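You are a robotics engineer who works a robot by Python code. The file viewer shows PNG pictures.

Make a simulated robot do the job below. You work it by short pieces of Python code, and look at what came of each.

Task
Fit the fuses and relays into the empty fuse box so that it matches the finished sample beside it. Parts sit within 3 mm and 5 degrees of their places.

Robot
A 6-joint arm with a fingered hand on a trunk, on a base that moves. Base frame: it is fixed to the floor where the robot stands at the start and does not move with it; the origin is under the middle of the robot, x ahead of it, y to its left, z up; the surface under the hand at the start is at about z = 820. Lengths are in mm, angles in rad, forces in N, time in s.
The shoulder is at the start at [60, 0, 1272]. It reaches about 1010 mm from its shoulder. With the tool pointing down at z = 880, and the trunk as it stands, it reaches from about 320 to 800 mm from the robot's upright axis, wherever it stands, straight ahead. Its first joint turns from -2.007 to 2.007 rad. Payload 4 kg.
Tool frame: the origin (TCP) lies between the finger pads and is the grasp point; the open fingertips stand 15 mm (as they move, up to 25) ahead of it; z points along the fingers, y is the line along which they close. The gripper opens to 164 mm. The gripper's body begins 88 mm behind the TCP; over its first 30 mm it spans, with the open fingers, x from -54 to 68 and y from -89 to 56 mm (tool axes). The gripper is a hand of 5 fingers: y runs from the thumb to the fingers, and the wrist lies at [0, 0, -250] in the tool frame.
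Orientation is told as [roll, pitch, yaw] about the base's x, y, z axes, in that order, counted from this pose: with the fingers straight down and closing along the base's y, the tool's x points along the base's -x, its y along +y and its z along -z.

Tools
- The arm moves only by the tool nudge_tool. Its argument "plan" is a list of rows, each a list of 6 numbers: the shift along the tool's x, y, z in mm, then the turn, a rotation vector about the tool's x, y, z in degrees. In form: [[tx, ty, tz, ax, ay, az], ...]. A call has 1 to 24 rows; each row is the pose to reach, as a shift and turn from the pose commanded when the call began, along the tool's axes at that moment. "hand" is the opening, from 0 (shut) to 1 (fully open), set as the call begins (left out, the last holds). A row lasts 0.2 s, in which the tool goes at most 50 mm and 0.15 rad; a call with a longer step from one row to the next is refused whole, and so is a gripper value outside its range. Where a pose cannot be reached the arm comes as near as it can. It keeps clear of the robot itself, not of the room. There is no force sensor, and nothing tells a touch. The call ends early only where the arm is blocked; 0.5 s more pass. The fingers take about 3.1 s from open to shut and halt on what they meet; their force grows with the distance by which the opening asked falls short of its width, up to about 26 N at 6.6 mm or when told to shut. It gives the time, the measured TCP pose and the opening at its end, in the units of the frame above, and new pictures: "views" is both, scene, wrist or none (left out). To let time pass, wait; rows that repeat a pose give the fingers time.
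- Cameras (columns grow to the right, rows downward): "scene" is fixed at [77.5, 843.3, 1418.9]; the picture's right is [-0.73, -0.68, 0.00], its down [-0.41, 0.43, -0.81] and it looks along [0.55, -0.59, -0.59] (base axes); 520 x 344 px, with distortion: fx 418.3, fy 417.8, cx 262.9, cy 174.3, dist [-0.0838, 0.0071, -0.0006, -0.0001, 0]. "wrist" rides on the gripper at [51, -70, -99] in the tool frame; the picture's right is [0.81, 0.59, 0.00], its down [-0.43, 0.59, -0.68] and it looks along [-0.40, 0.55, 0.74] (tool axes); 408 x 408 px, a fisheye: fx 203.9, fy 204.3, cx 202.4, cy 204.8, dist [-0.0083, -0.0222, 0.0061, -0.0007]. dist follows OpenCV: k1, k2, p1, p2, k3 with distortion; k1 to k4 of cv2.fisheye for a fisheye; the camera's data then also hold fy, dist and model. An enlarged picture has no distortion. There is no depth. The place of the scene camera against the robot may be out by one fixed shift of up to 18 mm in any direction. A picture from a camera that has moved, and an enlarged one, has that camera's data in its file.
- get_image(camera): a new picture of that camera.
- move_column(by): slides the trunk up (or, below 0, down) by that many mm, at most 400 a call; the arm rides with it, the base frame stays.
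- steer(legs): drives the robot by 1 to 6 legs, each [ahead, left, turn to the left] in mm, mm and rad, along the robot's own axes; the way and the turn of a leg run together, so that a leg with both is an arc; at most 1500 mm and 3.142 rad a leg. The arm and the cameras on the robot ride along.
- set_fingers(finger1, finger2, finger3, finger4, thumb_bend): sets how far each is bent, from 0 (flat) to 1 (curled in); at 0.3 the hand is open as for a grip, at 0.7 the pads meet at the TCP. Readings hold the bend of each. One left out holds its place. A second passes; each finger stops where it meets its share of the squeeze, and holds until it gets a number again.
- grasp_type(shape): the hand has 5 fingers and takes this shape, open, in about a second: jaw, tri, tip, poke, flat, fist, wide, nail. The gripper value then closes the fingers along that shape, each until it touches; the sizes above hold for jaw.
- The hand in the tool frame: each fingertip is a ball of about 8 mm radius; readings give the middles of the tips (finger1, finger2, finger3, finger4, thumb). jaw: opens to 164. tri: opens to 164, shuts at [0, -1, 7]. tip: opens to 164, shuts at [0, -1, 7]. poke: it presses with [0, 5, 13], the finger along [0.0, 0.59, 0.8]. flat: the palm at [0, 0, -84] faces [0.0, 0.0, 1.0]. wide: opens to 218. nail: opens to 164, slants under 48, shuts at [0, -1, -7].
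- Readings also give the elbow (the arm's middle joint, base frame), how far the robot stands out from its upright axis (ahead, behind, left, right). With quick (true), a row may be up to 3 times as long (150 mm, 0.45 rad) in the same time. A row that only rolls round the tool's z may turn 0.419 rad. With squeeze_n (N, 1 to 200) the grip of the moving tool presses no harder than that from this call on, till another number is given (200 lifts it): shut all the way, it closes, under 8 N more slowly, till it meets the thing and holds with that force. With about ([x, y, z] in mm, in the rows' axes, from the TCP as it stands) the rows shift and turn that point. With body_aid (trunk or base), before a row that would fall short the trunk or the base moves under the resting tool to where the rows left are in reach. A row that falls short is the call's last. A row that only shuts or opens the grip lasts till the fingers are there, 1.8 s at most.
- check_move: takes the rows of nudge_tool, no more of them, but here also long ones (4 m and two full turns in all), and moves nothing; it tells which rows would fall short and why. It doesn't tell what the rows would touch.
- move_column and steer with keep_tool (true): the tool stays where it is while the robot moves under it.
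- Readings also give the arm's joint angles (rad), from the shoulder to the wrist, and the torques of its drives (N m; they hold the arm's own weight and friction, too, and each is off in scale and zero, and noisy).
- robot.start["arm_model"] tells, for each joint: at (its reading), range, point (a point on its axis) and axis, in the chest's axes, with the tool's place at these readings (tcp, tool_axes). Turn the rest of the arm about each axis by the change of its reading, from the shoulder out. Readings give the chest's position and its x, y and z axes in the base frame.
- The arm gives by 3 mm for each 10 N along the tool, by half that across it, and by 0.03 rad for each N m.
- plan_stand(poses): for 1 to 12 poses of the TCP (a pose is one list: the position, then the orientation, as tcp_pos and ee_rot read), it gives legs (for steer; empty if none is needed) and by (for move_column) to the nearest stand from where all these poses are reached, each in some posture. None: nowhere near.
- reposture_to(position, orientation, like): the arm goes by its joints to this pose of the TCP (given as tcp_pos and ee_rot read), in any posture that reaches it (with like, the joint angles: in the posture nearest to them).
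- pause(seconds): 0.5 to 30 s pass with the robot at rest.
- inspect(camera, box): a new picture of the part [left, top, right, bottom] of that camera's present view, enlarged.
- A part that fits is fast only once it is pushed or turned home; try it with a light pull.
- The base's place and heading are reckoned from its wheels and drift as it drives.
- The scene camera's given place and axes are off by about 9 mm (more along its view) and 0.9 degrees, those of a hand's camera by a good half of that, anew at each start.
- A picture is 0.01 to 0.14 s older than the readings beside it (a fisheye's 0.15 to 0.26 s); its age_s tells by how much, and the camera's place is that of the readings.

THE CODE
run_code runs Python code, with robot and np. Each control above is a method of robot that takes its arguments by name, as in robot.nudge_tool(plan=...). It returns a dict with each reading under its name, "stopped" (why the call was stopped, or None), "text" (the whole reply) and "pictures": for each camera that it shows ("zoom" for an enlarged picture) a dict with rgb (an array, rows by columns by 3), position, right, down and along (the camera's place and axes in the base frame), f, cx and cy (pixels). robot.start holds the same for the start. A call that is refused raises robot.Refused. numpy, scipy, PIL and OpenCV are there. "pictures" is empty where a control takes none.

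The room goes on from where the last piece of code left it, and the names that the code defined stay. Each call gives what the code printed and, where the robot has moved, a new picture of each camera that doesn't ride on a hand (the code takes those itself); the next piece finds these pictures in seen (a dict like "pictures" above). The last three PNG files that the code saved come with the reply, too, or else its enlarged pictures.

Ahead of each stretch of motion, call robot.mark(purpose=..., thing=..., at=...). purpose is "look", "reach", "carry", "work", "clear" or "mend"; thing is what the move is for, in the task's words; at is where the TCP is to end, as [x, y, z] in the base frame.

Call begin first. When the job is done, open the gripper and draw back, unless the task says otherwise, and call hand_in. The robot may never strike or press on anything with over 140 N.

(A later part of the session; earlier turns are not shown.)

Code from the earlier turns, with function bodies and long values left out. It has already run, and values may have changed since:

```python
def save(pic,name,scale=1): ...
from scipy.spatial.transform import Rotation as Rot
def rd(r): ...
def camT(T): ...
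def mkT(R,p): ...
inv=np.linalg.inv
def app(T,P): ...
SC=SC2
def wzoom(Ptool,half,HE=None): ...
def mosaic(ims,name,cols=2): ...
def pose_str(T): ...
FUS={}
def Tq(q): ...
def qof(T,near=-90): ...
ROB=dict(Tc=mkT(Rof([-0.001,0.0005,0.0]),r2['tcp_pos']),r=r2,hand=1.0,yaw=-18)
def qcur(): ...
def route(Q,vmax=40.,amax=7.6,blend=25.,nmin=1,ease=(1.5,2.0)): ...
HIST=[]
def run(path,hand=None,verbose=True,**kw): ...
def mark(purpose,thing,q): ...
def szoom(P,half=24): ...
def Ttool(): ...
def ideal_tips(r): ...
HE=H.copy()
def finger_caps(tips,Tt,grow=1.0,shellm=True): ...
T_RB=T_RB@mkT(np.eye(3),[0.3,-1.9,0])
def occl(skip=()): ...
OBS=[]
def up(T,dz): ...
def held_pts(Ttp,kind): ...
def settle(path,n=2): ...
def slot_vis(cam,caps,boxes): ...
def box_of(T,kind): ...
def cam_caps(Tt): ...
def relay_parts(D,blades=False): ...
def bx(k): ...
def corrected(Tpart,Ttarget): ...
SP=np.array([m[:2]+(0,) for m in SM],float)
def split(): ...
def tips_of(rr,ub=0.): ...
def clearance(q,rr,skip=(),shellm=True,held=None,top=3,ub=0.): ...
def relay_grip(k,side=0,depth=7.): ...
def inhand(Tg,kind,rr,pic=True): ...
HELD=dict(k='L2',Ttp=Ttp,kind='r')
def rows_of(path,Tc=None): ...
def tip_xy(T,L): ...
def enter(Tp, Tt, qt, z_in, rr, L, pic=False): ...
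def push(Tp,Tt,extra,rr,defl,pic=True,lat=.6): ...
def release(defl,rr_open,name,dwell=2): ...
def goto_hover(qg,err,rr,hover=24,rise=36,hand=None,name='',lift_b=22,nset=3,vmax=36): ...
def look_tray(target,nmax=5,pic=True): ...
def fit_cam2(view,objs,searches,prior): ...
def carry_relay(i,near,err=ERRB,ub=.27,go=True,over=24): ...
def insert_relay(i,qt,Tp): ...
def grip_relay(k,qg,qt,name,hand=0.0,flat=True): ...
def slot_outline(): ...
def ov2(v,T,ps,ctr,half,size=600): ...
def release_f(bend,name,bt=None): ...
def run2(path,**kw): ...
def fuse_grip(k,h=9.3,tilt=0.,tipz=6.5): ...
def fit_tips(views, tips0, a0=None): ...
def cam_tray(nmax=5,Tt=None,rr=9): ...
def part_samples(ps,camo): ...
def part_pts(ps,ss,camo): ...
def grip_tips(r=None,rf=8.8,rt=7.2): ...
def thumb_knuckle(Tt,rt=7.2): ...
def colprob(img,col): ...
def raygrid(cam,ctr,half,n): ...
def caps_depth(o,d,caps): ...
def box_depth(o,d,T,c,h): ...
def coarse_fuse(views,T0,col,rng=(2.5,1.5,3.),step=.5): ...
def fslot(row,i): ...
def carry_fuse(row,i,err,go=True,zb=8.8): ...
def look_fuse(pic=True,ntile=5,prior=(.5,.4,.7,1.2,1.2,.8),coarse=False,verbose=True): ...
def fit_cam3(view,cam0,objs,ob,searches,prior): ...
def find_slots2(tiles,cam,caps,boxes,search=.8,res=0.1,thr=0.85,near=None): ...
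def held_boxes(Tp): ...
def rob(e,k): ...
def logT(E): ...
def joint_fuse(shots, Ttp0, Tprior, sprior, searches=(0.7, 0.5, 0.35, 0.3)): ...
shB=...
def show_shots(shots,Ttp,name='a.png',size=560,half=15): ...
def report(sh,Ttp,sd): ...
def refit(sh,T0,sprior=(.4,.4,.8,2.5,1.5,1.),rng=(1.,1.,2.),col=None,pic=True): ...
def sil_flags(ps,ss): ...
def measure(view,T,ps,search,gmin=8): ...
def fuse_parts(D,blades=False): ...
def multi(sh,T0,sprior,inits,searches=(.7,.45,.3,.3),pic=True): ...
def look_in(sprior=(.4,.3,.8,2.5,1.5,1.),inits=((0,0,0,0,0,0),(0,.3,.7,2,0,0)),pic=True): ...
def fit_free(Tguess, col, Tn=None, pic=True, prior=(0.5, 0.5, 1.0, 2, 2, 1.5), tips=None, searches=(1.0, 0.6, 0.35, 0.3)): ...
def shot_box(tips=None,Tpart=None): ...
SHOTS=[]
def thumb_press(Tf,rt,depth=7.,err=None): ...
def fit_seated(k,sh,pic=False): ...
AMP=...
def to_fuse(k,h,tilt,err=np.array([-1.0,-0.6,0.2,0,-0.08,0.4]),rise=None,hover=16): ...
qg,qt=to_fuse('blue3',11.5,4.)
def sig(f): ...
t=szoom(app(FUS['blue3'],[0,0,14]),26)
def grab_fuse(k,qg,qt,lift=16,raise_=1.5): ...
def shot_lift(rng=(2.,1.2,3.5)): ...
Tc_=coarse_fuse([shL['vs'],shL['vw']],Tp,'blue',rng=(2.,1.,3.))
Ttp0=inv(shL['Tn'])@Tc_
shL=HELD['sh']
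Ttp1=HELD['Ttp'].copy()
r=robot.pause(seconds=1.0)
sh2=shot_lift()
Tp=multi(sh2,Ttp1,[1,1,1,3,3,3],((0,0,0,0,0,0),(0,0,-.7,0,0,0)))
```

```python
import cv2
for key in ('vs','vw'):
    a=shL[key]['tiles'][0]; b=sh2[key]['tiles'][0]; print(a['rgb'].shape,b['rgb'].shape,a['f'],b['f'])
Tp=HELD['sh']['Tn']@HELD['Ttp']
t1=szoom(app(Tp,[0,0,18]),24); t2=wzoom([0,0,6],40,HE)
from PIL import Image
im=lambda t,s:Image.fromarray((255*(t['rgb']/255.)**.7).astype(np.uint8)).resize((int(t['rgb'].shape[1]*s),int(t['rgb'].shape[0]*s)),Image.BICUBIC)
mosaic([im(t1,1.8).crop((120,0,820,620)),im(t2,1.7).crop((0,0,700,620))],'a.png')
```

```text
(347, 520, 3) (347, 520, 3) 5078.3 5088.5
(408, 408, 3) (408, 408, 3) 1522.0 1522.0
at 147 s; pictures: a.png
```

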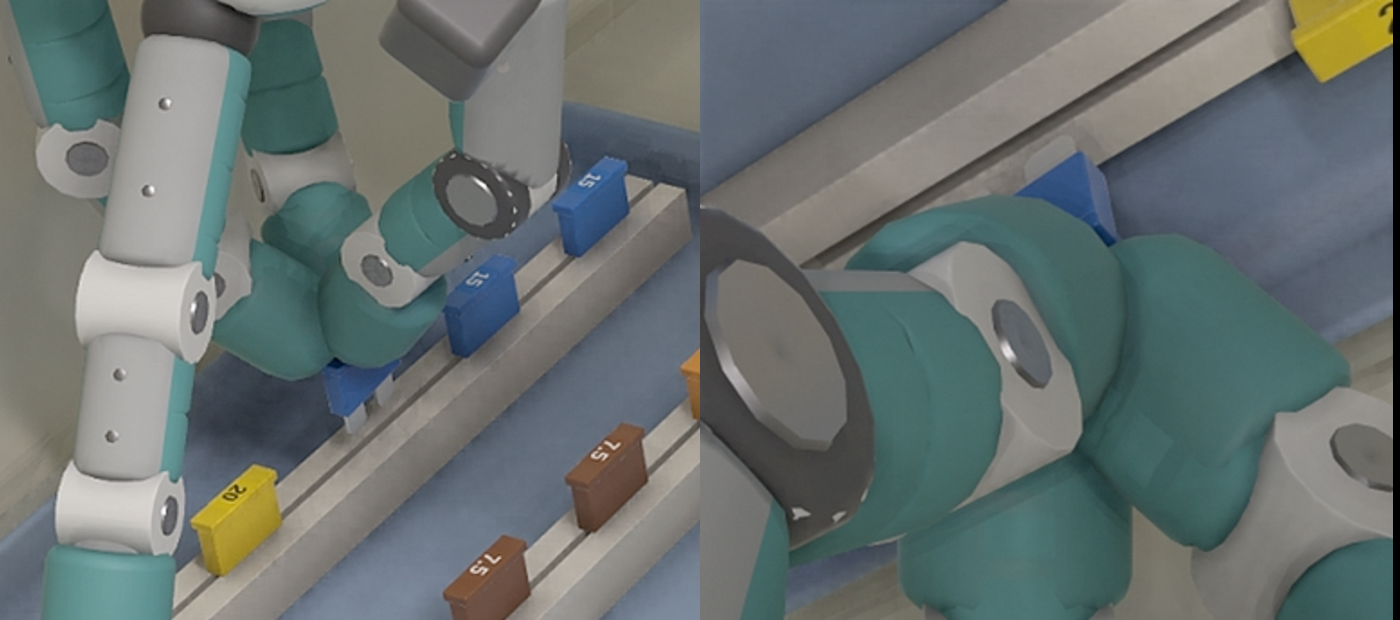

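```python
a=shL['vw']['tiles'][0]['rgb'].astype(np.float32); b=sh2['vw']['tiles'][0]['rgb'].astype(np.float32)
def bluemask(x): 
    return np.clip(((x[...,2]-x[...,0])/(x.sum(2)+1)-.2)/.08,0,1)*np.clip(((x[...,2]-x[...,1])/(x.sum(2)+1)-.1)/.06,0,1)
for x in (a,b):
    m=bluemask(cv2.GaussianBlur(x,(0,0),1)); yy,xx=np.mgrid[:408,:408]; print(m.sum(),(m*xx).sum()/m.sum(),(m*yy).sum()/m.sum())
d=np.clip(128+4*(b-a),0,255).astype(np.uint8)
mosaic([Image.fromarray(a.astype(np.uint8)),Image.fromarray(b.astype(np.uint8)),Image.fromarray(d)],'a.png',3)
Tn=HELD['sh']['Tn']
views=[(t2,camT(HE)),(t1,camT(inv(Tn)@SC.T()))]
print(fit_tips(views,grip_tips(ROB['r'])))
print(robot.start['text'][:1500])
```

```text
2497.5815 195.02583768309123 125.99438564740167
2501.9888 195.06720578537397 126.03771897676641
[[7.2, 7.9, 51.4, [19, 23]], [15.7, 15.4, 56.9, [0, 5]], [3.2, 4.4, 36.9, [15, 21]]]
time: 0.0
tcp_pos: [506.2, 82.9, 1063.9]
ee_rot: [-0.002, 0.001, 0.001]
gripper_width: 163.9
shape: jaw
bend: [0.3, 0.3, 0.3, 0.3, 0.3]
fingertips: [[85.5, -27.6, 7.1], [53.1, 73.4, 6.4], [-52.1, 72.9, 7.3], [-85.3, -27.6, 6.9], [0.6, -90.1, 7.5]]
joint angles: [-0.183, 0.342, 0.0, 2.073, 0.0, 0.726, -1.388]
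joint torques: [1.81, -21.71, -0.34, -10.17, 0.19, 0.16, -0.18]
elbow: [211.9, 29.4, 1593.1]
trunk travel left (down, up): [-800.0, 190.0]
robot x, y, heading: [0.8, 0.8, 0.002]
stands out: [603.0, 308.0, 308.0, 308.0]
chest position: [0.7, 2.1, 1271.4]
chest axes: [[1.0, 0.0, -0.0012], [0.0, 1.0, -0.0012], [0.0012, 0.0012, 1.0]]
at 147 s; pictures: a.png
```

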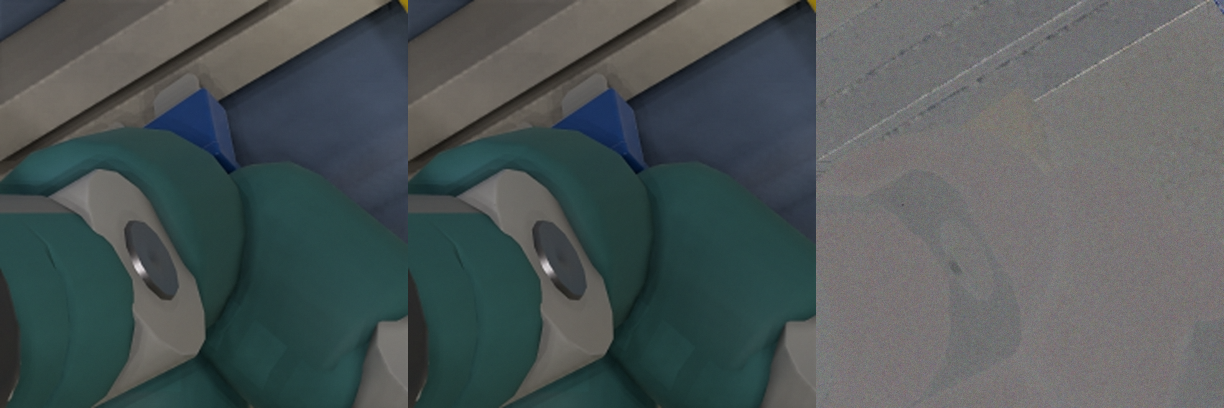

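```python
def grip_tips(r=None,rf=None,rt=None):
    r=ROB['r'] if r is None else r; ft=np.array(r['fingertips'])
    rf=np.hypot(ft[1:3,0],ft[1:3,1]).mean() if rf is None else rf; rt=-ft[4,1]+.7 if rt is None else rt
    t=tips_of(rf); t[4,:2]=[0,-rt]; t[[1,2],2]=6.7; t[4,2]=np.interp(rt,[3,7.2],[4.4,6.7])
    t[[0,3]]=ideal_tips(r)[[0,3]]
    return t
sh2=HELD['sh']; shL['tips']=sh2['tips']=grip_tips()
Ttp,sd=joint_fuse([shL,sh2],HELD['Ttp'],HELD['Ttp'],[1.5,1.5,1.5,3,3,3]); report(sh2,Ttp,sd); HELD['Ttp']=Ttp
ERRB=np.array([-1.8,-0.9,0.4,0,-0.12,0.18])
carry_fuse(1,0,ERRB)
shB=shot_box()
Ttp,sd=joint_fuse([sh2,shB],Ttp,Ttp,[1,1,1,2.5,2.5,2.5],searches=(1.,.7,.5,.35,.3)); Tp=report(shB,Ttp,sd); print(sh2['inl']); show_shots([sh2,shB],Ttp)
```

```text
in hand p=[  1.35  -1.91 -24.13] yaw=-178.56 pitch=2.99 roll=1.40 [0.1  0.18 0.29 0.21 0.19 0.21] 120/125 39/45
  part p=[ 311.18 -189.85  -19.41] yaw=92.61 pitch=3.04 roll=-2.73 tips [[311.29, -185.44, -26.15], [311.72, -194.91, -25.65]] true-cmd [-1.39 -0.24  0.29 -0.08 -0.18  0.53]
19 [(2.0, 'L2'), (2.1, 'L2'), (5.2, 'L2')] seated [(6.3, 'box'), (8.5, 'red1'), (13.6, 'M2')]
Traceback (most recent call last):
  File "code108", line 11, in <module>
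    carry_fuse(1,0,ERRB)
    ~~~~~~~~~~^^^^^^^^^^
  File "code77", line 12, in carry_fuse
    assert min(c[0] for c in cl[1:] if c[1]!='box')>2.5
           ^^^^^^^^^^^^^^^^^^^^^^^^^^^^^^^^^^^^^^^^^^^^
AssertionError
at 147 s; pictures: none, as the robot has not moved
```

```python
def carry_fuse(row,i,err,go=True,zb=8.8):
    Ttp=HELD['Ttp']; q0=qcur(); qh=qof(up(fslot(row,i),zb)@inv(Ttp),-180)-err; H=max(57,25+10+6.5+Ttp[2,3])
    a=q0.copy(); a[2]=max(q0[2]+14,14); a[3]-=2
    if a[0]>290: a[0]-=14
    f=(q0[0]-75)/(q0[0]-qh[0]); m=q0+(qh-q0)*f; m[2]=H; b=np.r_[qh[:2],H,qh[3:]]
    path=settle(route([q0,a,m,b,qh],vmax=42,amax=8.3,blend=[8,60,22],ease=(1.5,2.8)),4)
    dense=np.vstack([path[j]+(path[j+1]-path[j])*s for j in range(len(path)-4) for s in(0,.5)])
    cl=[clearance(q+err,9,held=held_pts(Ttp,'f'),top=1,ub=.04)[0] for q in dense]; print(len(path),sorted([c for c in cl[1:] if c[1]!='box'])[:3],'seated',clearance(qh+err-[0,0,zb+.25,0,0,0],9,ub=.04))
    assert min(c[0] for c in cl[1:] if c[1]!='box')>2.5
    if not go: return
    mark('carry',HELD['name'],qh-[0,0,zb,0,0,0]); r=run2(path); print(r['bend'],r['fingertips'])
    ROB['err']=.4*(qof(Ttool(),ROB['yaw'])-qcur())+.6*err
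Ttp=HELD['Ttp']
carry_fuse(1,0,ERRB)
shB=shot_box()
Ttp,sd=joint_fuse([sh2,shB],Ttp,Ttp,[1,1,1,2.5,2.5,2.5],searches=(1.,.7,.5,.35,.3)); Tp=report(shB,Ttp,sd); print(sh2['inl']); show_shots([sh2,shB],Ttp)
```

```text
19 [(10.6, 'L2'), (10.7, 'L2'), (10.8, 'F2')] seated [(6.3, 'box'), (8.5, 'red1'), (13.6, 'M2')]
t=151.4 rows=19 cmd [ -78.16   83.55   32.6  -181.4    -1.28   -3.17] read-cmd [-1.95 -0.45 -0.29  0.22 -0.05  0.27] w 102.9
[0.0, 0.71, 0.71, 0.03, 0.73] [[111.9, -36.3, -11.0], [5.3, 4.0, 5.9], [-6.0, 5.2, 4.6], [-110.9, -35.8, -10.9], [0.3, -2.5, 3.7]]
  slots 5 ['M2', 'red1', 'F2'] ['121/152', '53/74', '86/101', 'slot rms 0.43'] scene slots 2 [-0.    0.11]
  in hand p=[  0.79  -2.55 -22.9 ] yaw=-177.81 pitch=3.07 roll=1.80 [0.04 0.07 0.11 0.21 0.26 0.23] 34/45 49/52
  part p=[-81.57  85.13  10.44] yaw=0.92 pitch=0.21 roll=0.48 tips [[-76.84, 85.26, 3.92], [-86.34, 85.1, 3.96]] true-cmd [-3.83 -0.48  0.8   0.16  0.01  0.29]
121/125 38/43
at 151 s; pictures: scene, a.png
```

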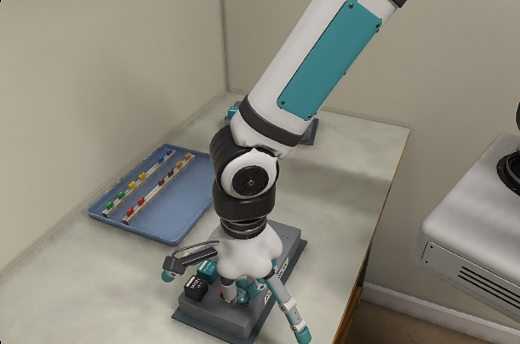

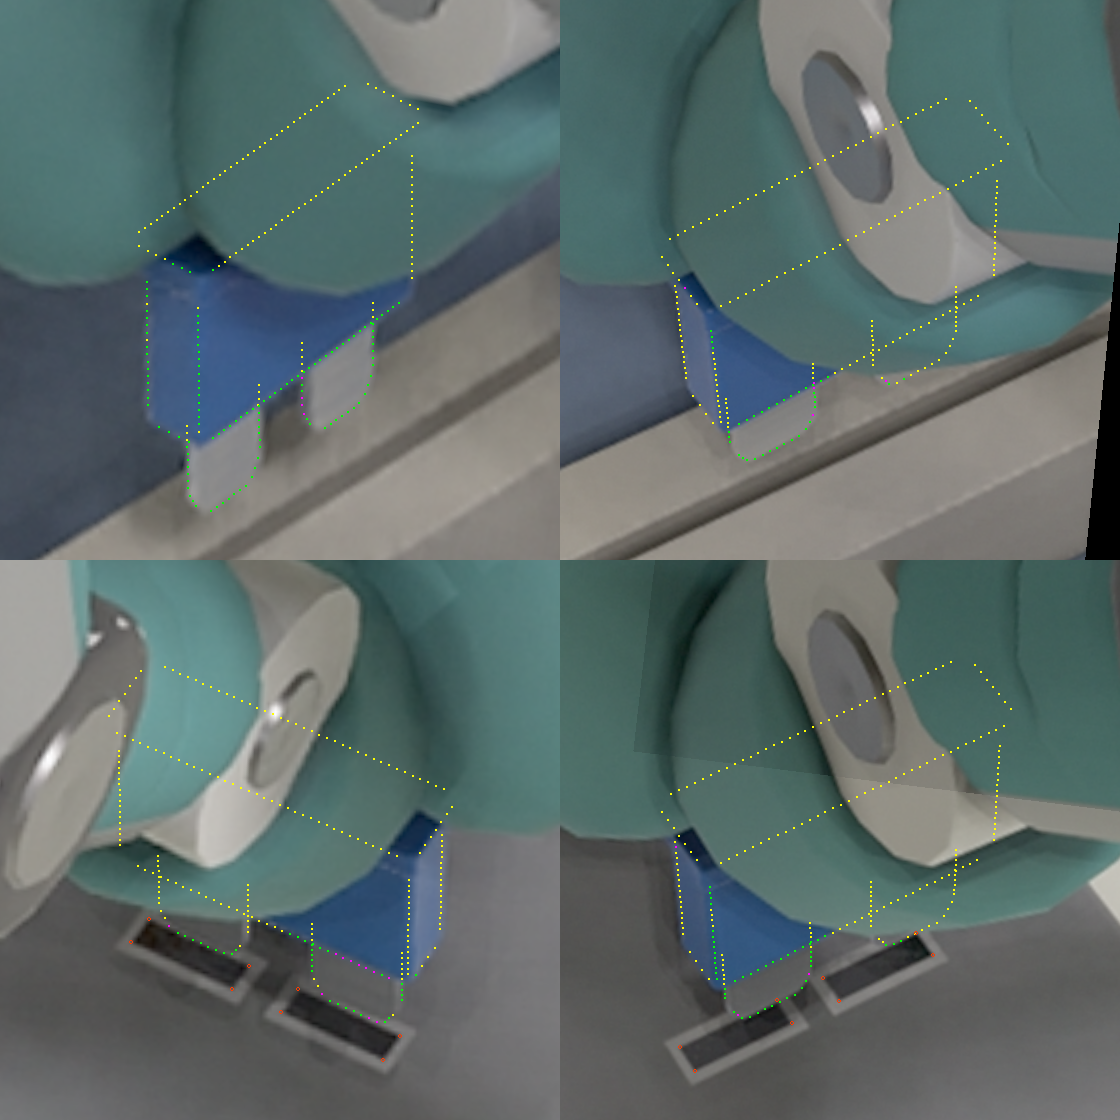

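```python
HELD['Ttp']=Ttp; TF=fslot(1,0)
qn=corrected(Tp,up(TF,7.5)); print(np.round(qn-qcur(),2))
run(settle(route([qcur(),qn],vmax=5,ease=(1,1),nmin=2),3))
Tp=look_in(sprior=(.15,.15,.2,.6,.6,.5),inits=((0,0,0,0,0,0),))
```

```text
[ 1.46 -0.99 -2.92 -0.9  -0.53 -0.19]
t=152.4 rows=5 cmd [ -76.7    82.55   29.69 -182.3    -1.81   -3.36] read-cmd [-0.71 -0.85 -0.38  0.25  0.25 -0.03] w 102.9
  slots 6 ['M2', 'red1', 'F2'] ['135/152', '57/83', '69/110', 'slot rms 0.89'] scene slots 2 [0.   0.04]
  tries [(np.float64(30.8), [-78.32, 83.02, 6.76])]
  in hand p=[  1.02  -2.32 -23.36] yaw=-177.64 pitch=1.92 roll=0.76 [0.04 0.05 0.09 0.24 0.28 0.25] 43/48 49/57
  part p=[-78.32  83.02   6.76] yaw=0.34 pitch=-1.62 roll=-0.87 tips [[-73.39, 82.95, 0.39], [-82.89, 82.9, 0.12]] true-cmd [-2.14 -1.23  0.5   0.28  0.2  -0.19]
at 152 s; pictures: scene, a.png
```

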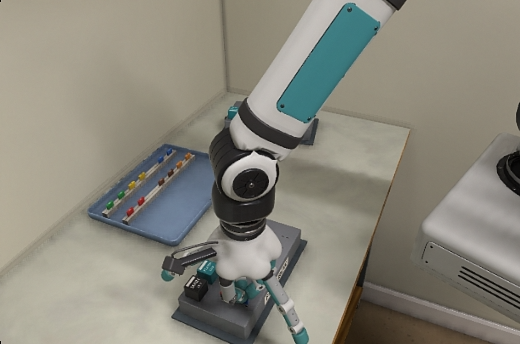

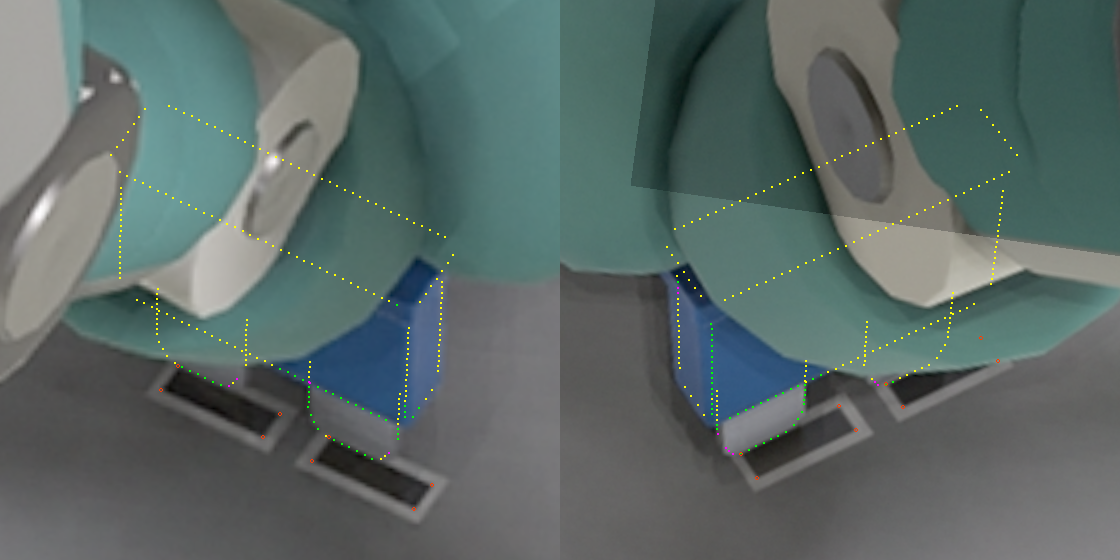

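```python
am=robot.start['arm_model']; print(am if len(repr(am))<2500 else repr(am)[:2500]); print(len(HIST),len(SHOTS),len(OBS))
print(ROB['r'])
Tp=look_in(sprior=(.15,.15,.2,.6,.6,.5),inits=((0,0,0,0,0,0),))
```

```text
{'at': [-0.18326, 0.34156, 0.0, 2.0731, 0.0, 0.72676, -1.38754], 'range': [[-1.95477, 1.95477], [-0.31416, 2.70526], [0.0, 0.0], [0.03491, 2.56563], [-2.86234, 2.86234], [-1.41372, 1.41372], [-3.00197, 3.00197]], 'point': [[58.6, -1.4, -99.6], [58.4, -1.5, 0.4], [93.2, 4.9, 100.2], [210.3, 26.4, 320.0], [323.6, 47.4, 249.3], [503.4, 81.0, 44.2], [503.5, 81.0, -25.8]], 'axis': [[0.0012, 0.0012, -1.0], [-0.1823, 0.9832, 0.0009], [0.0, 0.0, 0.0], [-0.1823, 0.9832, 0.0009], [0.6543, 0.122, -0.7463], [-0.1822, 0.9833, 0.001], [0.0014, 0.0012, -1.0]], 'slides': [False, False, False, False, False, False, False], 'tcp': [503.8, 81.3, -205.8], 'tool_axes': [[-1.0, -0.0001, -0.0014], [-0.0001, 1.0, 0.0012], [0.0014, 0.0012, -1.0]]}
67 6 30
{'stopped': None, 'time': 152.4, 'tcp_pos': [380.1, 579.2, 896.0], 'ee_rot': [0.025, 0.06, -2.863], 'gripper_width': 102.9, 'shape': 'fingers', 'bend': [0.0, 0.71, 0.71, 0.03, 0.73], 'fingertips': [[111.9, -36.3, -11.0], [5.3, 4.0, 5.9], [-6.0, 5.2, 4.6], [-110.9, -35.8, -10.9], [0.3, -2.5, 3.7]], 'joint angles': [-0.927, 0.464, 0.0, 2.091, -0.108, 0.555, 2.309], 'joint torques': [1.7, -22.79, -0.59, -8.86, 0.15, -0.01, -0.13], 'elbow': [206.1, 372.6, 1463.1], "joints allow a turn about the tool's z of": [0.698, -5.236], 'trunk travel left (down, up)': [-690.0, 300.0], 'robot x, y, heading': [32.4, 219.7, -0.001], 'stands out': [457.0, 321.0, 470.0, 308.0], 'chest position': [33.0, 222.1, 1163.8], 'chest axes': [[1.0, 0.0005, -0.0007], [-0.0005, 1.0, -0.0022], [0.0007, 0.0022, 1.0]]}
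  slots 6 ['M2', 'red1', 'F2'] ['125/149', '64/83', '88/110', 'slot rms 0.83'] scene slots 2 [0.   0.09]
  tries [(np.float64(28.7), [-78.34, 82.99, 6.65])]
  in hand p=[  1.06  -2.21 -23.54] yaw=-177.43 pitch=1.56 roll=0.85 [0.03 0.05 0.09 0.26 0.28 0.27] 34/42 45/55
  part p=[-78.34  82.99   6.65] yaw=0.56 pitch=-1.91 roll=-0.77 tips [[-73.38, 82.95, 0.32], [-82.87, 82.85, -0.0]] true-cmd [-2.1  -1.17  0.57  0.29  0.23 -0.13]
at 152 s; pictures: a.png
```

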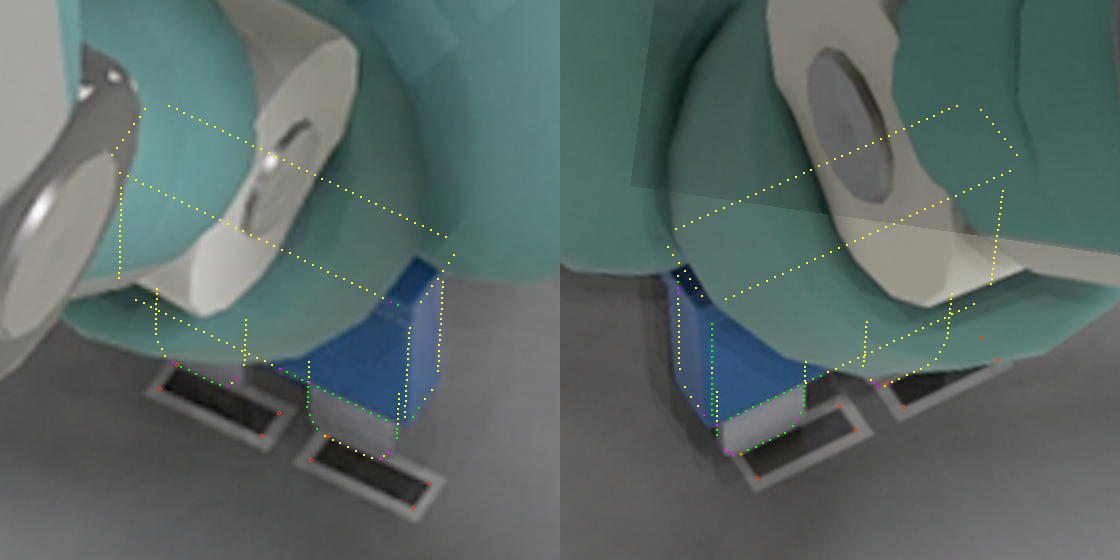

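```python
sh=HELD['sh']; c=sh['vw']['cam']
for s_ in (shB,sh):
    c=s_['vw']['cam']
    for o in s_['ob']:
        print(o[0],np.round(SP[o[0]],1),np.round((c.n(SP[[o[0]]])[0]-o[1])*((SP[o[0]]-c.o)@c.R[:,2]),2),[np.round(x,2) for x in o[2:]])
    print()
```

```text
26 [-43.2  56.    0. ] [0.   0.01] [np.float32(0.98), np.float64(0.13)]
27 [-52.8  56.    0. ] [-0.01  0.03] [np.float32(0.96), np.float64(0.14)]
29 [-52.8  28.    0. ] [ 0.03 -0.01] [np.float32(0.98), np.float64(0.22)]
38 [-75.2  84.    0. ] [-0.01 -0.02] [np.float32(0.91), np.float64(0.26), np.float64(0.73)]
39 [-84.8  84.    0. ] [ 0.02 -0.03] [np.float32(0.95), np.float64(0.27), np.float64(0.51)]

26 [-43.2  56.    0. ] [-0.03 -0.02] [np.float32(0.97), np.float64(0.13)]
27 [-52.8  56.    0. ] [-0.03 -0.01] [np.float32(0.95), np.float64(0.13)]
29 [-52.8  28.    0. ] [0.05 0.08] [np.float32(0.98), np.float64(0.22)]
31 [-52.8   0.    0. ] [ 0.01 -0.02] [np.float32(0.99), np.float64(0.19)]
38 [-75.2  84.    0. ] [-0.01 -0.  ] [np.float32(0.87), np.float64(0.26), np.float64(0.52)]
39 [-84.8  84.    0. ] [ 0.04 -0.  ] [np.float32(0.97), np.float64(0.26), np.float64(0.3)]

at 152 s; pictures: none, as the robot has not moved
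```

```python
AM=robot.start['arm_model']; JI=[0,1,3,4,5,6]
A_at=np.array(AM['at'])[JI]; A_pt=np.array(AM['point'])[JI]; A_ax=np.array(AM['axis'])[JI]; A_ax/=np.linalg.norm(A_ax,axis=1)[:,None]
U_,_,V_=np.linalg.svd(np.array(AM['tool_axes']).T); A_T=mkT(U_@V_,AM['tcp'])
def fk(j,jac=False):
    T=np.eye(4); Js=[]
    for i in range(6):
        p=app(T,A_pt[i]); a=T[:3,:3]@A_ax[i]; Js.append((p,a))
        R=Rot.from_rotvec(A_ax[i]*(j[i]-A_at[i])).as_matrix(); T=T@mkT(R,A_pt[i]-R@A_pt[i])
    T=T@A_T
    if jac: return T,np.array([np.r_[np.cross(a,T[:3,3]-p),a] for p,a in Js]).T
    return T
def chestT(r): return mkT(np.eye(3),r['chest position'])
def ik(Tc,j0):
    j=j0.copy()
    for _ in range(8):
        T,J=fk(j,True); e=np.r_[Tc[:3,3]-T[:3,3],Rot.from_matrix(Tc[:3,:3]@T[:3,:3].T).as_rotvec()]; j=j+np.linalg.solve(J,e)
    return j
CH=np.mean([h[2]['chest position'] for h in HIST[-30:]],0); print(CH,np.std([h[2]['chest position'] for h in HIST[-30:]],0))
TCH=mkT(np.eye(3),CH)
def jof(q,j0): return ik(inv(TCH)@T_RB@Tq(q),j0)
rows=[]; prev=None
for q,qm,r in HIST:
    if abs(r['chest position'][2]-CH[2])>20: continue
    jr=np.array(r['joint angles'])[JI]; jc=jof(q,jr); jm=jof(qm,jr)
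    d=np.degrees(jc-prev) if prev is not None else np.zeros(6); prev=jc
    rows.append((r['time'],q,d,np.degrees(jr-jc),np.degrees(jm-jc)))
np.set_printoptions(linewidth=220,suppress=True)
for t,q,d,e,e2 in rows[-48:]: print('%6.1f'%t,np.round(q[:3]).astype(int),'d',np.round(d,2),'jr-jc',np.round(e,2))
```

```text
[  33.74333333  222.36666667 1163.95666667] [1.03075485 0.52302539 0.54995959]
  50.7 [ 179 -266   -7] d [ 0.06  2.42 -0.53  0.13 -1.9  -0.11] jr-jc [ 0.11 -0.68  0.77 -0.06 -0.09 -0.11]
  52.0 [ 179 -266   -7] d [0. 0. 0. 0. 0. 0.] jr-jc [ 0.11 -0.68  0.77 -0.06 -0.09 -0.11]
  55.8 [  3 -95  36] d [-17.65 -26.72  41.41   0.27 -15.11 107.16] jr-jc [ 0.18 -0.54  0.38  0.06  0.36 -0.47]
  57.3 [  4 -94  29] d [-0.1   1.6  -1.31 -0.05  1.01  0.33] jr-jc [ 0.16 -0.65  0.38  0.46  0.21 -0.51]
  59.1 [  4 -94  14] d [ 0.04  1.96 -0.15  0.02 -1.81 -0.07] jr-jc [ 0.23 -1.29  0.46  0.5   0.76 -0.72]
  60.6 [  4 -94  20] d [-0.   -0.81  0.08 -0.01  0.73  0.01] jr-jc [ 0.23 -0.59  0.56  0.5   0.03 -0.68]
  63.3 [206 -61  17] d [ -0.11  26.24 -48.27  -0.42  21.15 -30.1 ] jr-jc [-0.   -0.82  1.04 -0.05 -0.26  0.03]
  64.4 [206 -62  -6] d [ 0.08  2.13 -0.28  0.11 -1.85 -0.17] jr-jc [-0.09 -0.95  1.1  -0.16 -0.3   0.2 ]
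  65.7 [206 -62  -6] d [ 0.  0. -0.  0.  0.  0.] jr-jc [-0.09 -0.95  1.21 -0.16 -0.3   0.2 ]
  71.1 [ 2 95 38] d [-20.56 -23.93  36.82  -0.09 -12.91 140.55] jr-jc [ 0.19 -0.86  0.77  0.62 -0.06 -0.95]
  72.6 [ 3 94 31] d [-0.33  0.51  0.51 -1.37 -1.64  1.55] jr-jc [ 0.12 -0.85  0.78  0.38 -0.02 -0.38]
  74.3 [ 2 94 16] d [-0.01  1.71 -0.11 -0.05 -1.6   0.07] jr-jc [ 0.01 -1.35  0.72  0.26  0.26 -0.17]
  74.9 [ 2 94 22] d [ 0.   -0.69  0.07  0.02  0.62 -0.02] jr-jc [ 0.13 -0.83  0.82  0.35 -0.19 -0.31]
  78.8 [153 -36  17] d [ 17.71  12.92 -23.21   1.11  10.97  11.34] jr-jc [ 0.13 -0.8   0.94  0.05 -0.22 -0.2 ]
  79.9 [153 -36  -6] d [-0.03  2.4  -0.51  0.1  -1.81  0.07] jr-jc [ 0.04 -0.85  1.16 -0.05 -0.41 -0.15]
  81.0 [153 -36  -6] d [0. 0. 0. 0. 0. 0.] jr-jc [ 0.04 -0.85  1.16 -0.05 -0.41 -0.15]
  86.5 [ 4 57 37] d [ -13.82  -17.94   25.52   -0.48   -6.56 -105.61] jr-jc [-0.01 -0.62  0.62  0.03  0.02 -0.03]
  88.0 [ 4 57 31] d [ 0.06  0.32  0.46  0.21 -1.23 -0.44] jr-jc [-0.06 -0.65  0.44 -0.18  0.27  0.41]
  89.9 [ 4 57 15] d [ 0.02  1.86 -0.15 -0.01 -1.71  0.  ] jr-jc [-0.08 -1.19  0.42 -0.28  0.78  0.47]
  90.7 [ 4 57 22] d [ 0.   -0.76  0.08  0.01  0.68 -0.01] jr-jc [-0.08 -0.66  0.46 -0.17  0.38  0.42]
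  96.7 [ 213 -133   17] d [  23.06   21.38  -39.07    0.53   17.   -165.51] jr-jc [ 0.   -1.01  1.49 -0.01 -0.52 -0.06]
  97.8 [ 214 -135   -7] d [ 0.21  2.55 -1.02  0.38 -1.22 -0.39] jr-jc [ 0.02 -1.09  1.31  0.06 -0.39 -0.19]
  98.9 [ 214 -135   -7] d [-0.  0. -0.  0.  0.  0.] jr-jc [ 0.02 -1.09  1.42  0.06 -0.5  -0.19]
 104.8 [  4 -18  38] d [-15.41 -29.35  46.53  -0.91 -17.5  157.74] jr-jc [-0.1  -0.45  0.21 -0.17  0.32 -0.25]
 106.3 [  3 -18  31] d [ 0.14  0.81 -0.1   0.38 -0.35 -0.19] jr-jc [ 0.1  -0.85  0.71  0.19 -0.01 -0.35]
 108.0 [  3 -18  16] d [-0.02  1.92 -0.18 -0.   -1.74  0.02] jr-jc [ 0.12 -1.23  0.5   0.19  0.53 -0.37]
 108.6 [  3 -18  22] d [-0.   -0.75  0.07  0.    0.68 -0.  ] jr-jc [ 0.12 -0.82  0.48  0.19  0.13 -0.37]
 110.7 [  7 -20  52] d [ 0.37 -3.22 -0.5  -0.    3.72 -0.37] jr-jc [ 0.16 -0.7   0.53  0.19  0.08 -0.52]
 113.3 [ 257 -114    3] d [ 13.31  38.53 -62.37   0.13  23.45 -14.72] jr-jc [ 0.02 -1.3   2.11  0.01 -0.97  0.22]
 114.4 [ 257 -114  -14] d [-0.03  1.7  -0.7  -0.12 -1.01 -0.07] jr-jc [ 0.05 -1.34  2.    0.13 -0.76 -0.23]
 115.5 [ 257 -114  -14] d [0. 0. 0. 0. 0. 0.] jr-jc [ 0.05 -1.34  2.    0.13 -0.76 -0.23]
 118.2 [ 257 -114    2] d [-0.   -1.57  0.57  0.    1.    0.  ] jr-jc [ 0.05 -1.14  1.72  0.13 -0.62 -0.23]
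 122.2 [-46  85  21] d [-27.26 -35.36  63.02  -0.78 -27.1  121.73] jr-jc [ 0.04 -0.51  0.46 -0.01  0.07  0.14]
 123.7 [-47  85  16] d [-0.28  0.62 -0.1  -0.69 -0.35 -0.52] jr-jc [-0.08 -0.79  0.56 -0.24  0.13  0.25]
 125.0 [-46  85  15] d [ 0.04  0.29 -0.15 -0.01 -0.14 -0.33] jr-jc [-0.06 -0.9   0.65 -0.12  0.28  0.41]
 126.3 [-46  85  20] d [ 0.   -0.73  0.07  0.02  0.66 -0.03] jr-jc [-0.06 -0.69  0.58 -0.14  0.02  0.5 ]
 127.6 [-46  85  15] d [-0.01  0.62 -0.07 -0.02 -0.55 -0.67] jr-jc [-0.06 -0.79  0.65 -0.24  0.17  0.2 ]
 128.7 [-46  85  12] d [ 0.    0.38 -0.02 -0.01 -0.37  0.01] jr-jc [-0.12 -0.89  0.55 -0.23  0.31  0.3 ]
 130.0 [-46  84   8] d [ 0.03  0.5  -0.01 -0.02 -0.49 -0.01] jr-jc [-0.09 -1.27  0.56 -0.09  0.63  0.19]
 131.1 [-46  84  14] d [ 0.   -0.7   0.08  0.02  0.62 -0.03] jr-jc [-0.09 -0.8   0.65 -0.12  0.07  0.22]
 135.1 [-46  70  20] d [ 1.49 -1.57  1.46 -0.02  0.08 -1.47] jr-jc [ 0.14 -1.3   0.62  0.71  0.33 -0.6 ]
 137.1 [-46  70  54] d [ 0.   -4.12  0.14  0.13  3.97 -0.16] jr-jc [-0.03 -0.61  0.47 -0.23  0.13  0.25]
 141.2 [ 314 -188    4] d [  31.9    54.14  -91.27    1.64   32.34 -124.37] jr-jc [ 0.04 -2.04  3.33 -0.15 -1.33  0.11]
 142.3 [ 313 -188  -12] d [ 0.05  0.25  1.74  0.17 -2.24 -0.15] jr-jc [-0.01 -2.69  4.4  -0.15 -1.78  0.15]
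 143.4 [ 313 -188  -12] d [-0. -0.  0. -0. -0.  0.] jr-jc [-0.01 -2.69  4.29 -0.15 -1.78  0.15]
 145.9 [ 313 -188    4] d [-0.   -2.    1.49 -0.    0.52  0.01] jr-jc [-0.01 -2.87  4.92 -0.15 -2.06  0.14]
 151.4 [-78  84  33] d [-36.53 -53.07  93.86  -5.76 -37.89 133.98] jr-jc [ 0.03 -0.62  0.56  0.4   0.07 -0.51]
 152.4 [-77  83  30] d [-0.09  0.53 -0.26 -1.04 -0.07  1.88] jr-jc [ 0.   -0.75  0.82  0.18 -0.43 -0.5 ]
at 152 s; pictures: none, as the robot has not moved
```

```python
TtpH=Ttp.copy(); HELD['Ttp']=TtpH.copy()
qn=qcur()+[-1.7,.85,.3,0,0,0]
run(settle(route([qcur(),qn],vmax=5,ease=(1,1),nmin=1),3))
shC=shot_box()
Ttp,sd=joint_fuse([sh2,shB,shC],TtpH,TtpH,[.5,.5,.5,1,1,1],searches=(.5,.35,.3)); Tp=report(shC,Ttp,sd); show_shots([shC],Ttp,half=12,size=640)
```

```text
t=153.5 rows=5 cmd [ -78.4    83.4    29.99 -182.3    -1.81   -3.36] read-cmd [-1.14 -1.12 -0.78  0.31  0.25 -0.08] w 102.9
  slots 4 ['M2', 'red1', 'F2'] ['132/149', '52/84', '60/100', 'slot rms 0.67'] scene slots 0 [0. 0.]
  in hand p=[  0.88  -2.37 -23.24] yaw=-177.82 pitch=3.23 roll=1.44 [0.03 0.05 0.08 0.16 0.23 0.19] 43/51 48/57
  part p=[-79.19  84.13   6.91] yaw=0.19 pitch=-0.23 roll=-0.17 tips [[-74.42, 84.12, 0.43], [-83.92, 84.09, 0.39]] true-cmd [-1.41 -1.02  0.23  0.36  0.21 -0.11]
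at 154 s; pictures: scene, a.png
```

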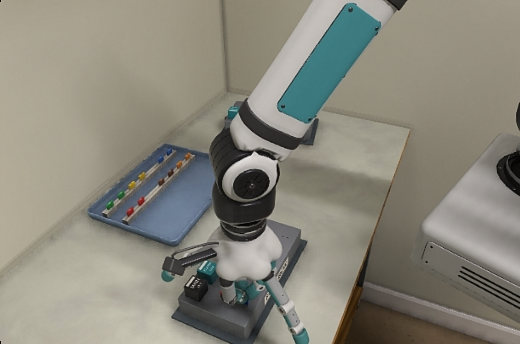

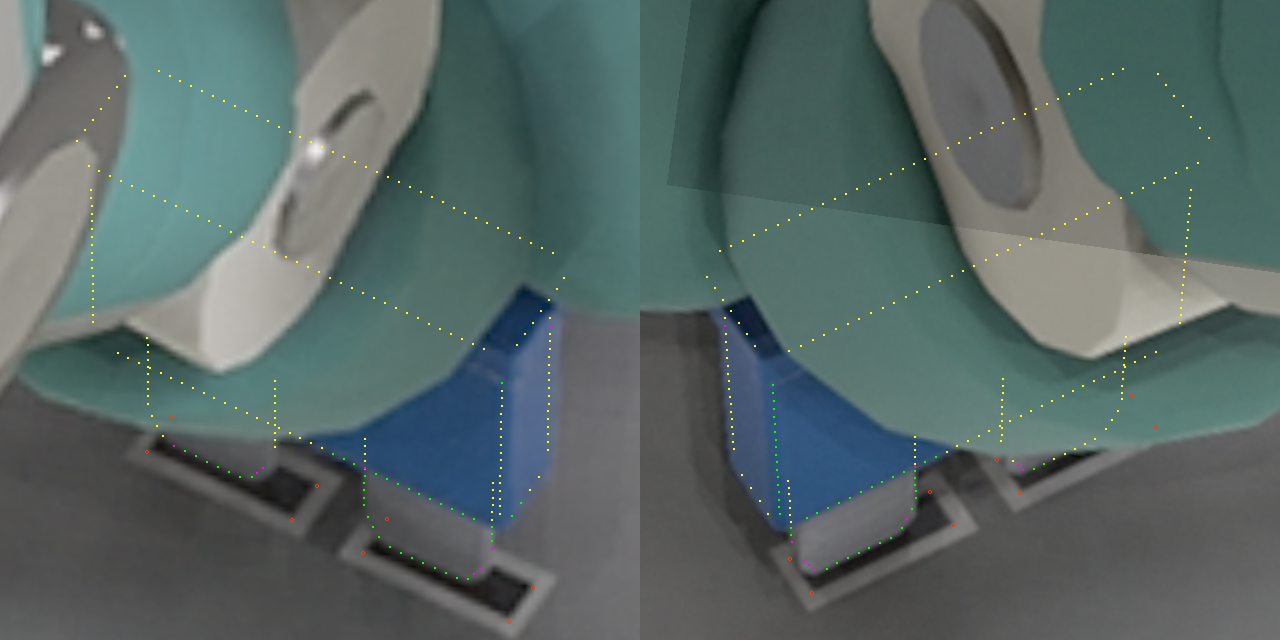

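```python
HELD['Ttp']=Ttp; ROB['e0']=ROB['err'][2]
mark('work',HELD['name'],qcur()+ROB['err']-[0,0,7.5,0,0,0])
q0=qcur(); qn=q0+[-.6,-.1,-4.6,0,0,0]
r=run(settle(np.array([q0+[-.6,-.1,-.6,0,0,0],q0+[-.6,-.1,-2.6,0,0,0],qn]),3)); print(r['fingertips'],r['joint torques'])
ROB['err'][2]+=1
Tp=look_in(sprior=(.3,.3,.8,2,1.5,1),inits=((0,0,0,0,0,0),(0,0,.8,0,0,0)))
```

```text
t=154.8 rows=6 cmd [ -79.     83.3    25.39 -182.3    -1.81   -3.36] read-cmd [-0.92  0.05  1.72  0.31  0.25 -0.08] w 102.9
[[111.9, -36.3, -11.0], [5.3, 4.0, 5.9], [-6.0, 5.2, 4.6], [-110.9, -35.8, -10.9], [0.3, -2.5, 3.7]] [1.45, -19.24, -0.45, -6.61, 0.22, 0.03, -0.13]
  slots 4 ['M2', 'red1', 'F2'] ['125/148', '55/84', '49/85', 'slot rms 0.80'] scene slots 0 [0. 0.]
  tries [(np.float64(15.4), [-80.18, 84.41, 5.3]), (np.float64(13.7), [-80.16, 84.39, 5.25])]
  in hand p=[  0.97  -2.69 -22.73] yaw=-178.38 pitch=3.19 roll=-3.69 [0.04 0.07 0.15 0.65 0.34 0.37] 21/24 37/38
  part p=[-80.18  84.41   5.3 ] yaw=-0.43 pitch=-0.44 roll=-5.23 tips [[-75.38, 83.78, -1.14], [-84.88, 83.85, -1.21]] true-cmd [-1.75 -1.    2.71  0.29  0.25 -0.25]
at 155 s; pictures: scene, a.png
```

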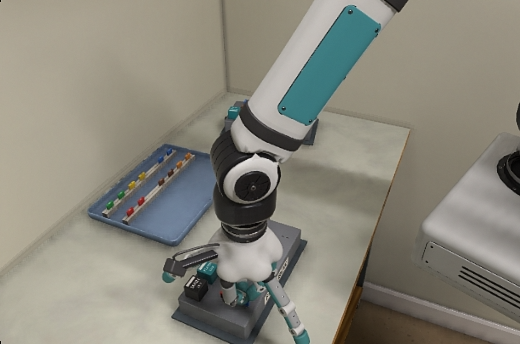

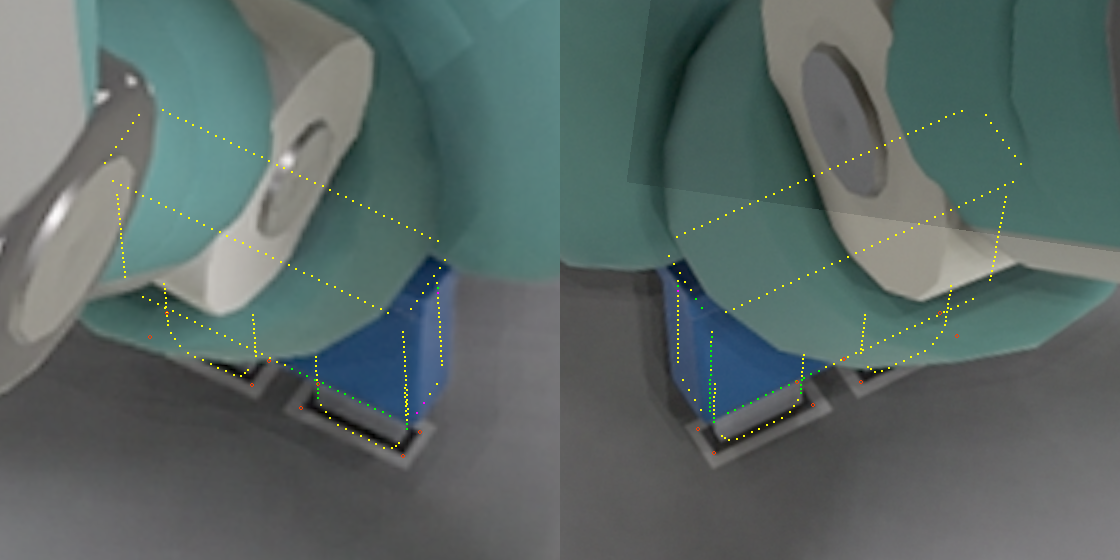

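```python
HELD['Ttp']=Ttp.copy()
q0=qcur(); qn=q0+[0,0,-9,0,0,0]
r=run(settle(np.array([q0+(qn-q0)*s for s in(.3,.65,.9,1)]),3)); print(r['fingertips'],r['joint torques'])
ROB['err'][2]=.5*(qof(Ttool(),ROB['yaw'])-qcur())[2]+.5*6
Tp=look_in(sprior=(.3,.3,.8,1.5,1.5,1),inits=((0,0,0,0,0,0),(0,0,.8,0,0,0)))
```

```text
t=156.3 rows=7 cmd [ -79.     83.3    16.39 -182.3    -1.81   -3.36] read-cmd [-1.12  0.74  6.52  0.19  0.19 -0.14] w 102.9
[[111.9, -36.3, -11.0], [5.0, 5.5, 5.3], [-6.0, 5.2, 4.6], [-110.9, -35.8, -10.9], [0.1, -2.0, 2.4]] [2.2, -14.73, -0.59, -4.83, 0.31, -0.21, -0.19]
  slots 3 ['M2', 'red1', 'F2'] ['133/150', '47/84', '45/61', 'slot rms 0.57'] scene slots 0 [0. 0.]
  tries [(np.float64(30.1), [-80.24, 84.41, 0.19]), (np.float64(30.0), [-80.24, 84.41, 0.2])]
  in hand p=[  1.26  -2.15 -22.87] yaw=-177.61 pitch=2.75 roll=-0.15 [0.1  0.12 0.21 1.2  0.81 0.53] 34/34 30/34
  part p=[-80.24  84.41   0.19] yaw=0.34 pitch=-0.91 roll=-1.62 tips [[-75.39, 84.25, -6.24], [-84.89, 84.2, -6.39]] true-cmd [-1.53 -0.51  6.75  0.28  0.36 -0.3 ]
at 156 s; pictures: scene, a.png
```

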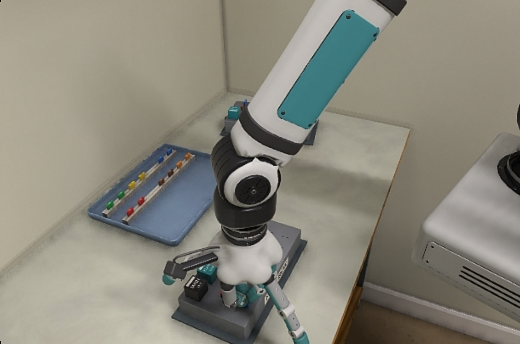

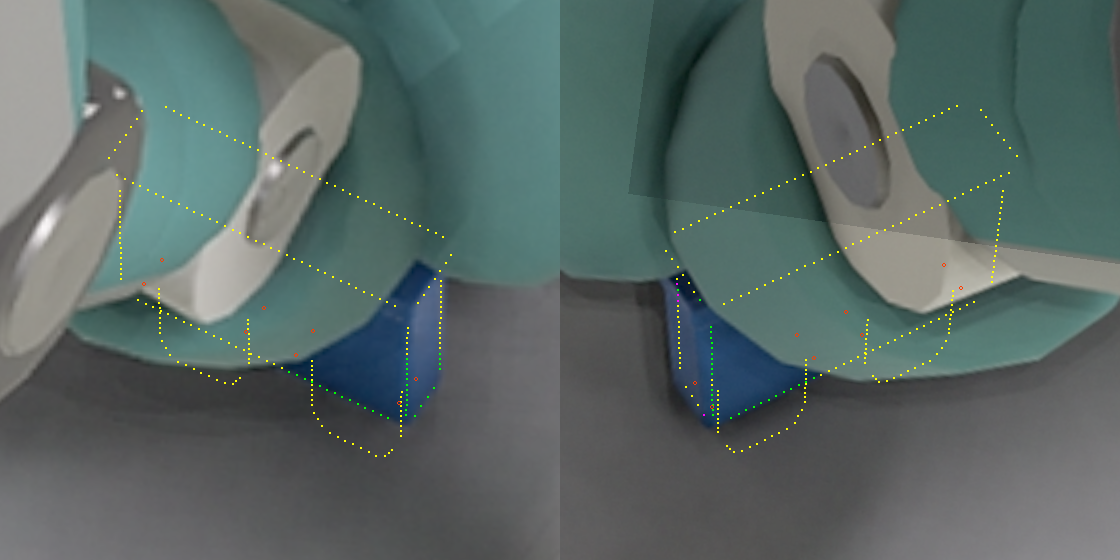

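```python
z1=(HELD['sh']['Tn'])[2,3]
q0=qcur(); r=run(settle(np.array([q0+[0,0,-1.6,0,0,0]]),2)); print(r['fingertips'],r['joint torques'])
ROB['err'][2]+=1.3
Tp=look_in(sprior=(.3,.3,.8,1.5,1.5,1),inits=((0,0,0,0,0,0),)); print('hand z',z1,HELD['sh']['Tn'][2,3])
```

```text
t=157.0 rows=3 cmd [ -79.     83.3    14.79 -182.3    -1.81   -3.36] read-cmd [-1.15  0.65  8.02  0.31  0.25 -0.2 ] w 102.9
[[111.9, -36.3, -11.0], [5.0, 5.5, 5.3], [-6.0, 5.2, 4.6], [-110.9, -35.8, -10.9], [0.1, -2.0, 2.4]] [1.71, -13.61, -0.42, -2.89, 0.36, -0.13, -0.2]
  slots 3 ['M2', 'red1', 'F2'] ['130/149', '55/84', '46/59', 'slot rms 0.25'] scene slots 0 [0. 0.]
  tries [(np.float64(18.0), [-80.8, 85.13, 1.29])]
  in hand p=[  1.72  -2.75 -21.6 ] yaw=-177.26 pitch=3.15 roll=-0.39 [0.07 0.09 0.15 1.23 0.72 0.5 ] 31/31 23/28
  part p=[-80.8   85.13   1.29] yaw=0.68 pitch=-0.60 roll=-1.86 tips [[-75.98, 84.98, -5.15], [-85.48, 84.86, -5.25]] true-cmd [-1.61 -0.44  8.23  0.27  0.38 -0.4 ]
hand z 23.134647424190124 23.017425416141634
at 157 s; pictures: scene, a.png
```

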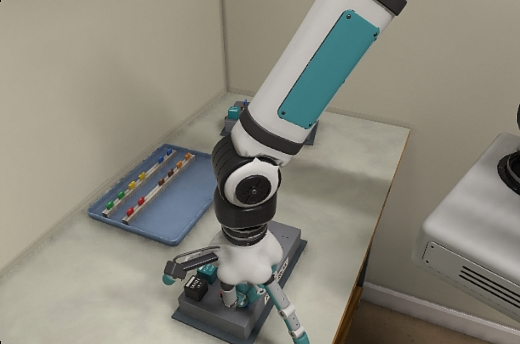

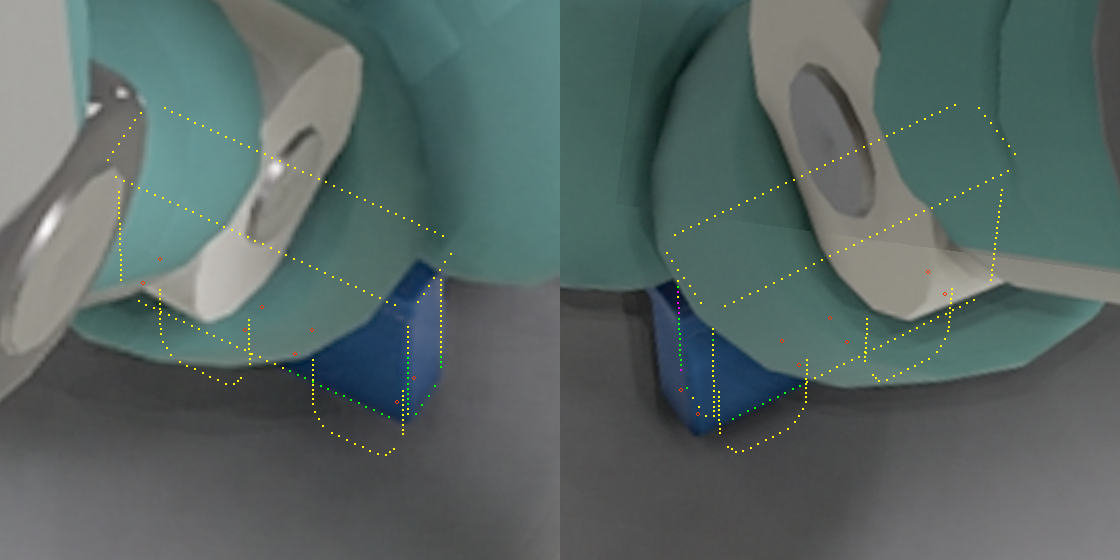

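```python
ROB['e0']=0.3
release_f(0.662,HELD['name'])
ROB['err'][2]=.5
Tf,shF=fit_free(up(fslot(1,0),-.5),'blue')
```

```text
t=157.7 rows=2 cmd [ -79.     83.3    22.32 -182.3    -1.81   -3.36] read-cmd [-1.12  0.43  0.99  0.31  0.08 -0.02] w 102.9
time : 158.6
fingertips : [[111.9, -36.3, -11.0], [9.3, 12.5, 6.8], [-9.7, 13.4, 6.3], [-110.9, -35.8, -10.9], [0.1, -15.5, 7.2]]
bend : [0.0, 0.66, 0.66, 0.03, 0.66]
  slots 3 ['M2', 'red1', 'F2'] ['128/151', '55/84', '47/63', 'slot rms 0.36'] scene slots 0 [0. 0.]
  fuse p=[-79.99  83.87  -0.75] yaw=1.04 pitch=-1.27 roll=-0.56 [68, 45] [60, 39] [0.08 0.05 0.05 0.25 0.66 0.47] true-cmd [-1.21 -1.23  0.99  0.3   0.27 -0.3 ]
at 159 s; pictures: scene, a.png
```

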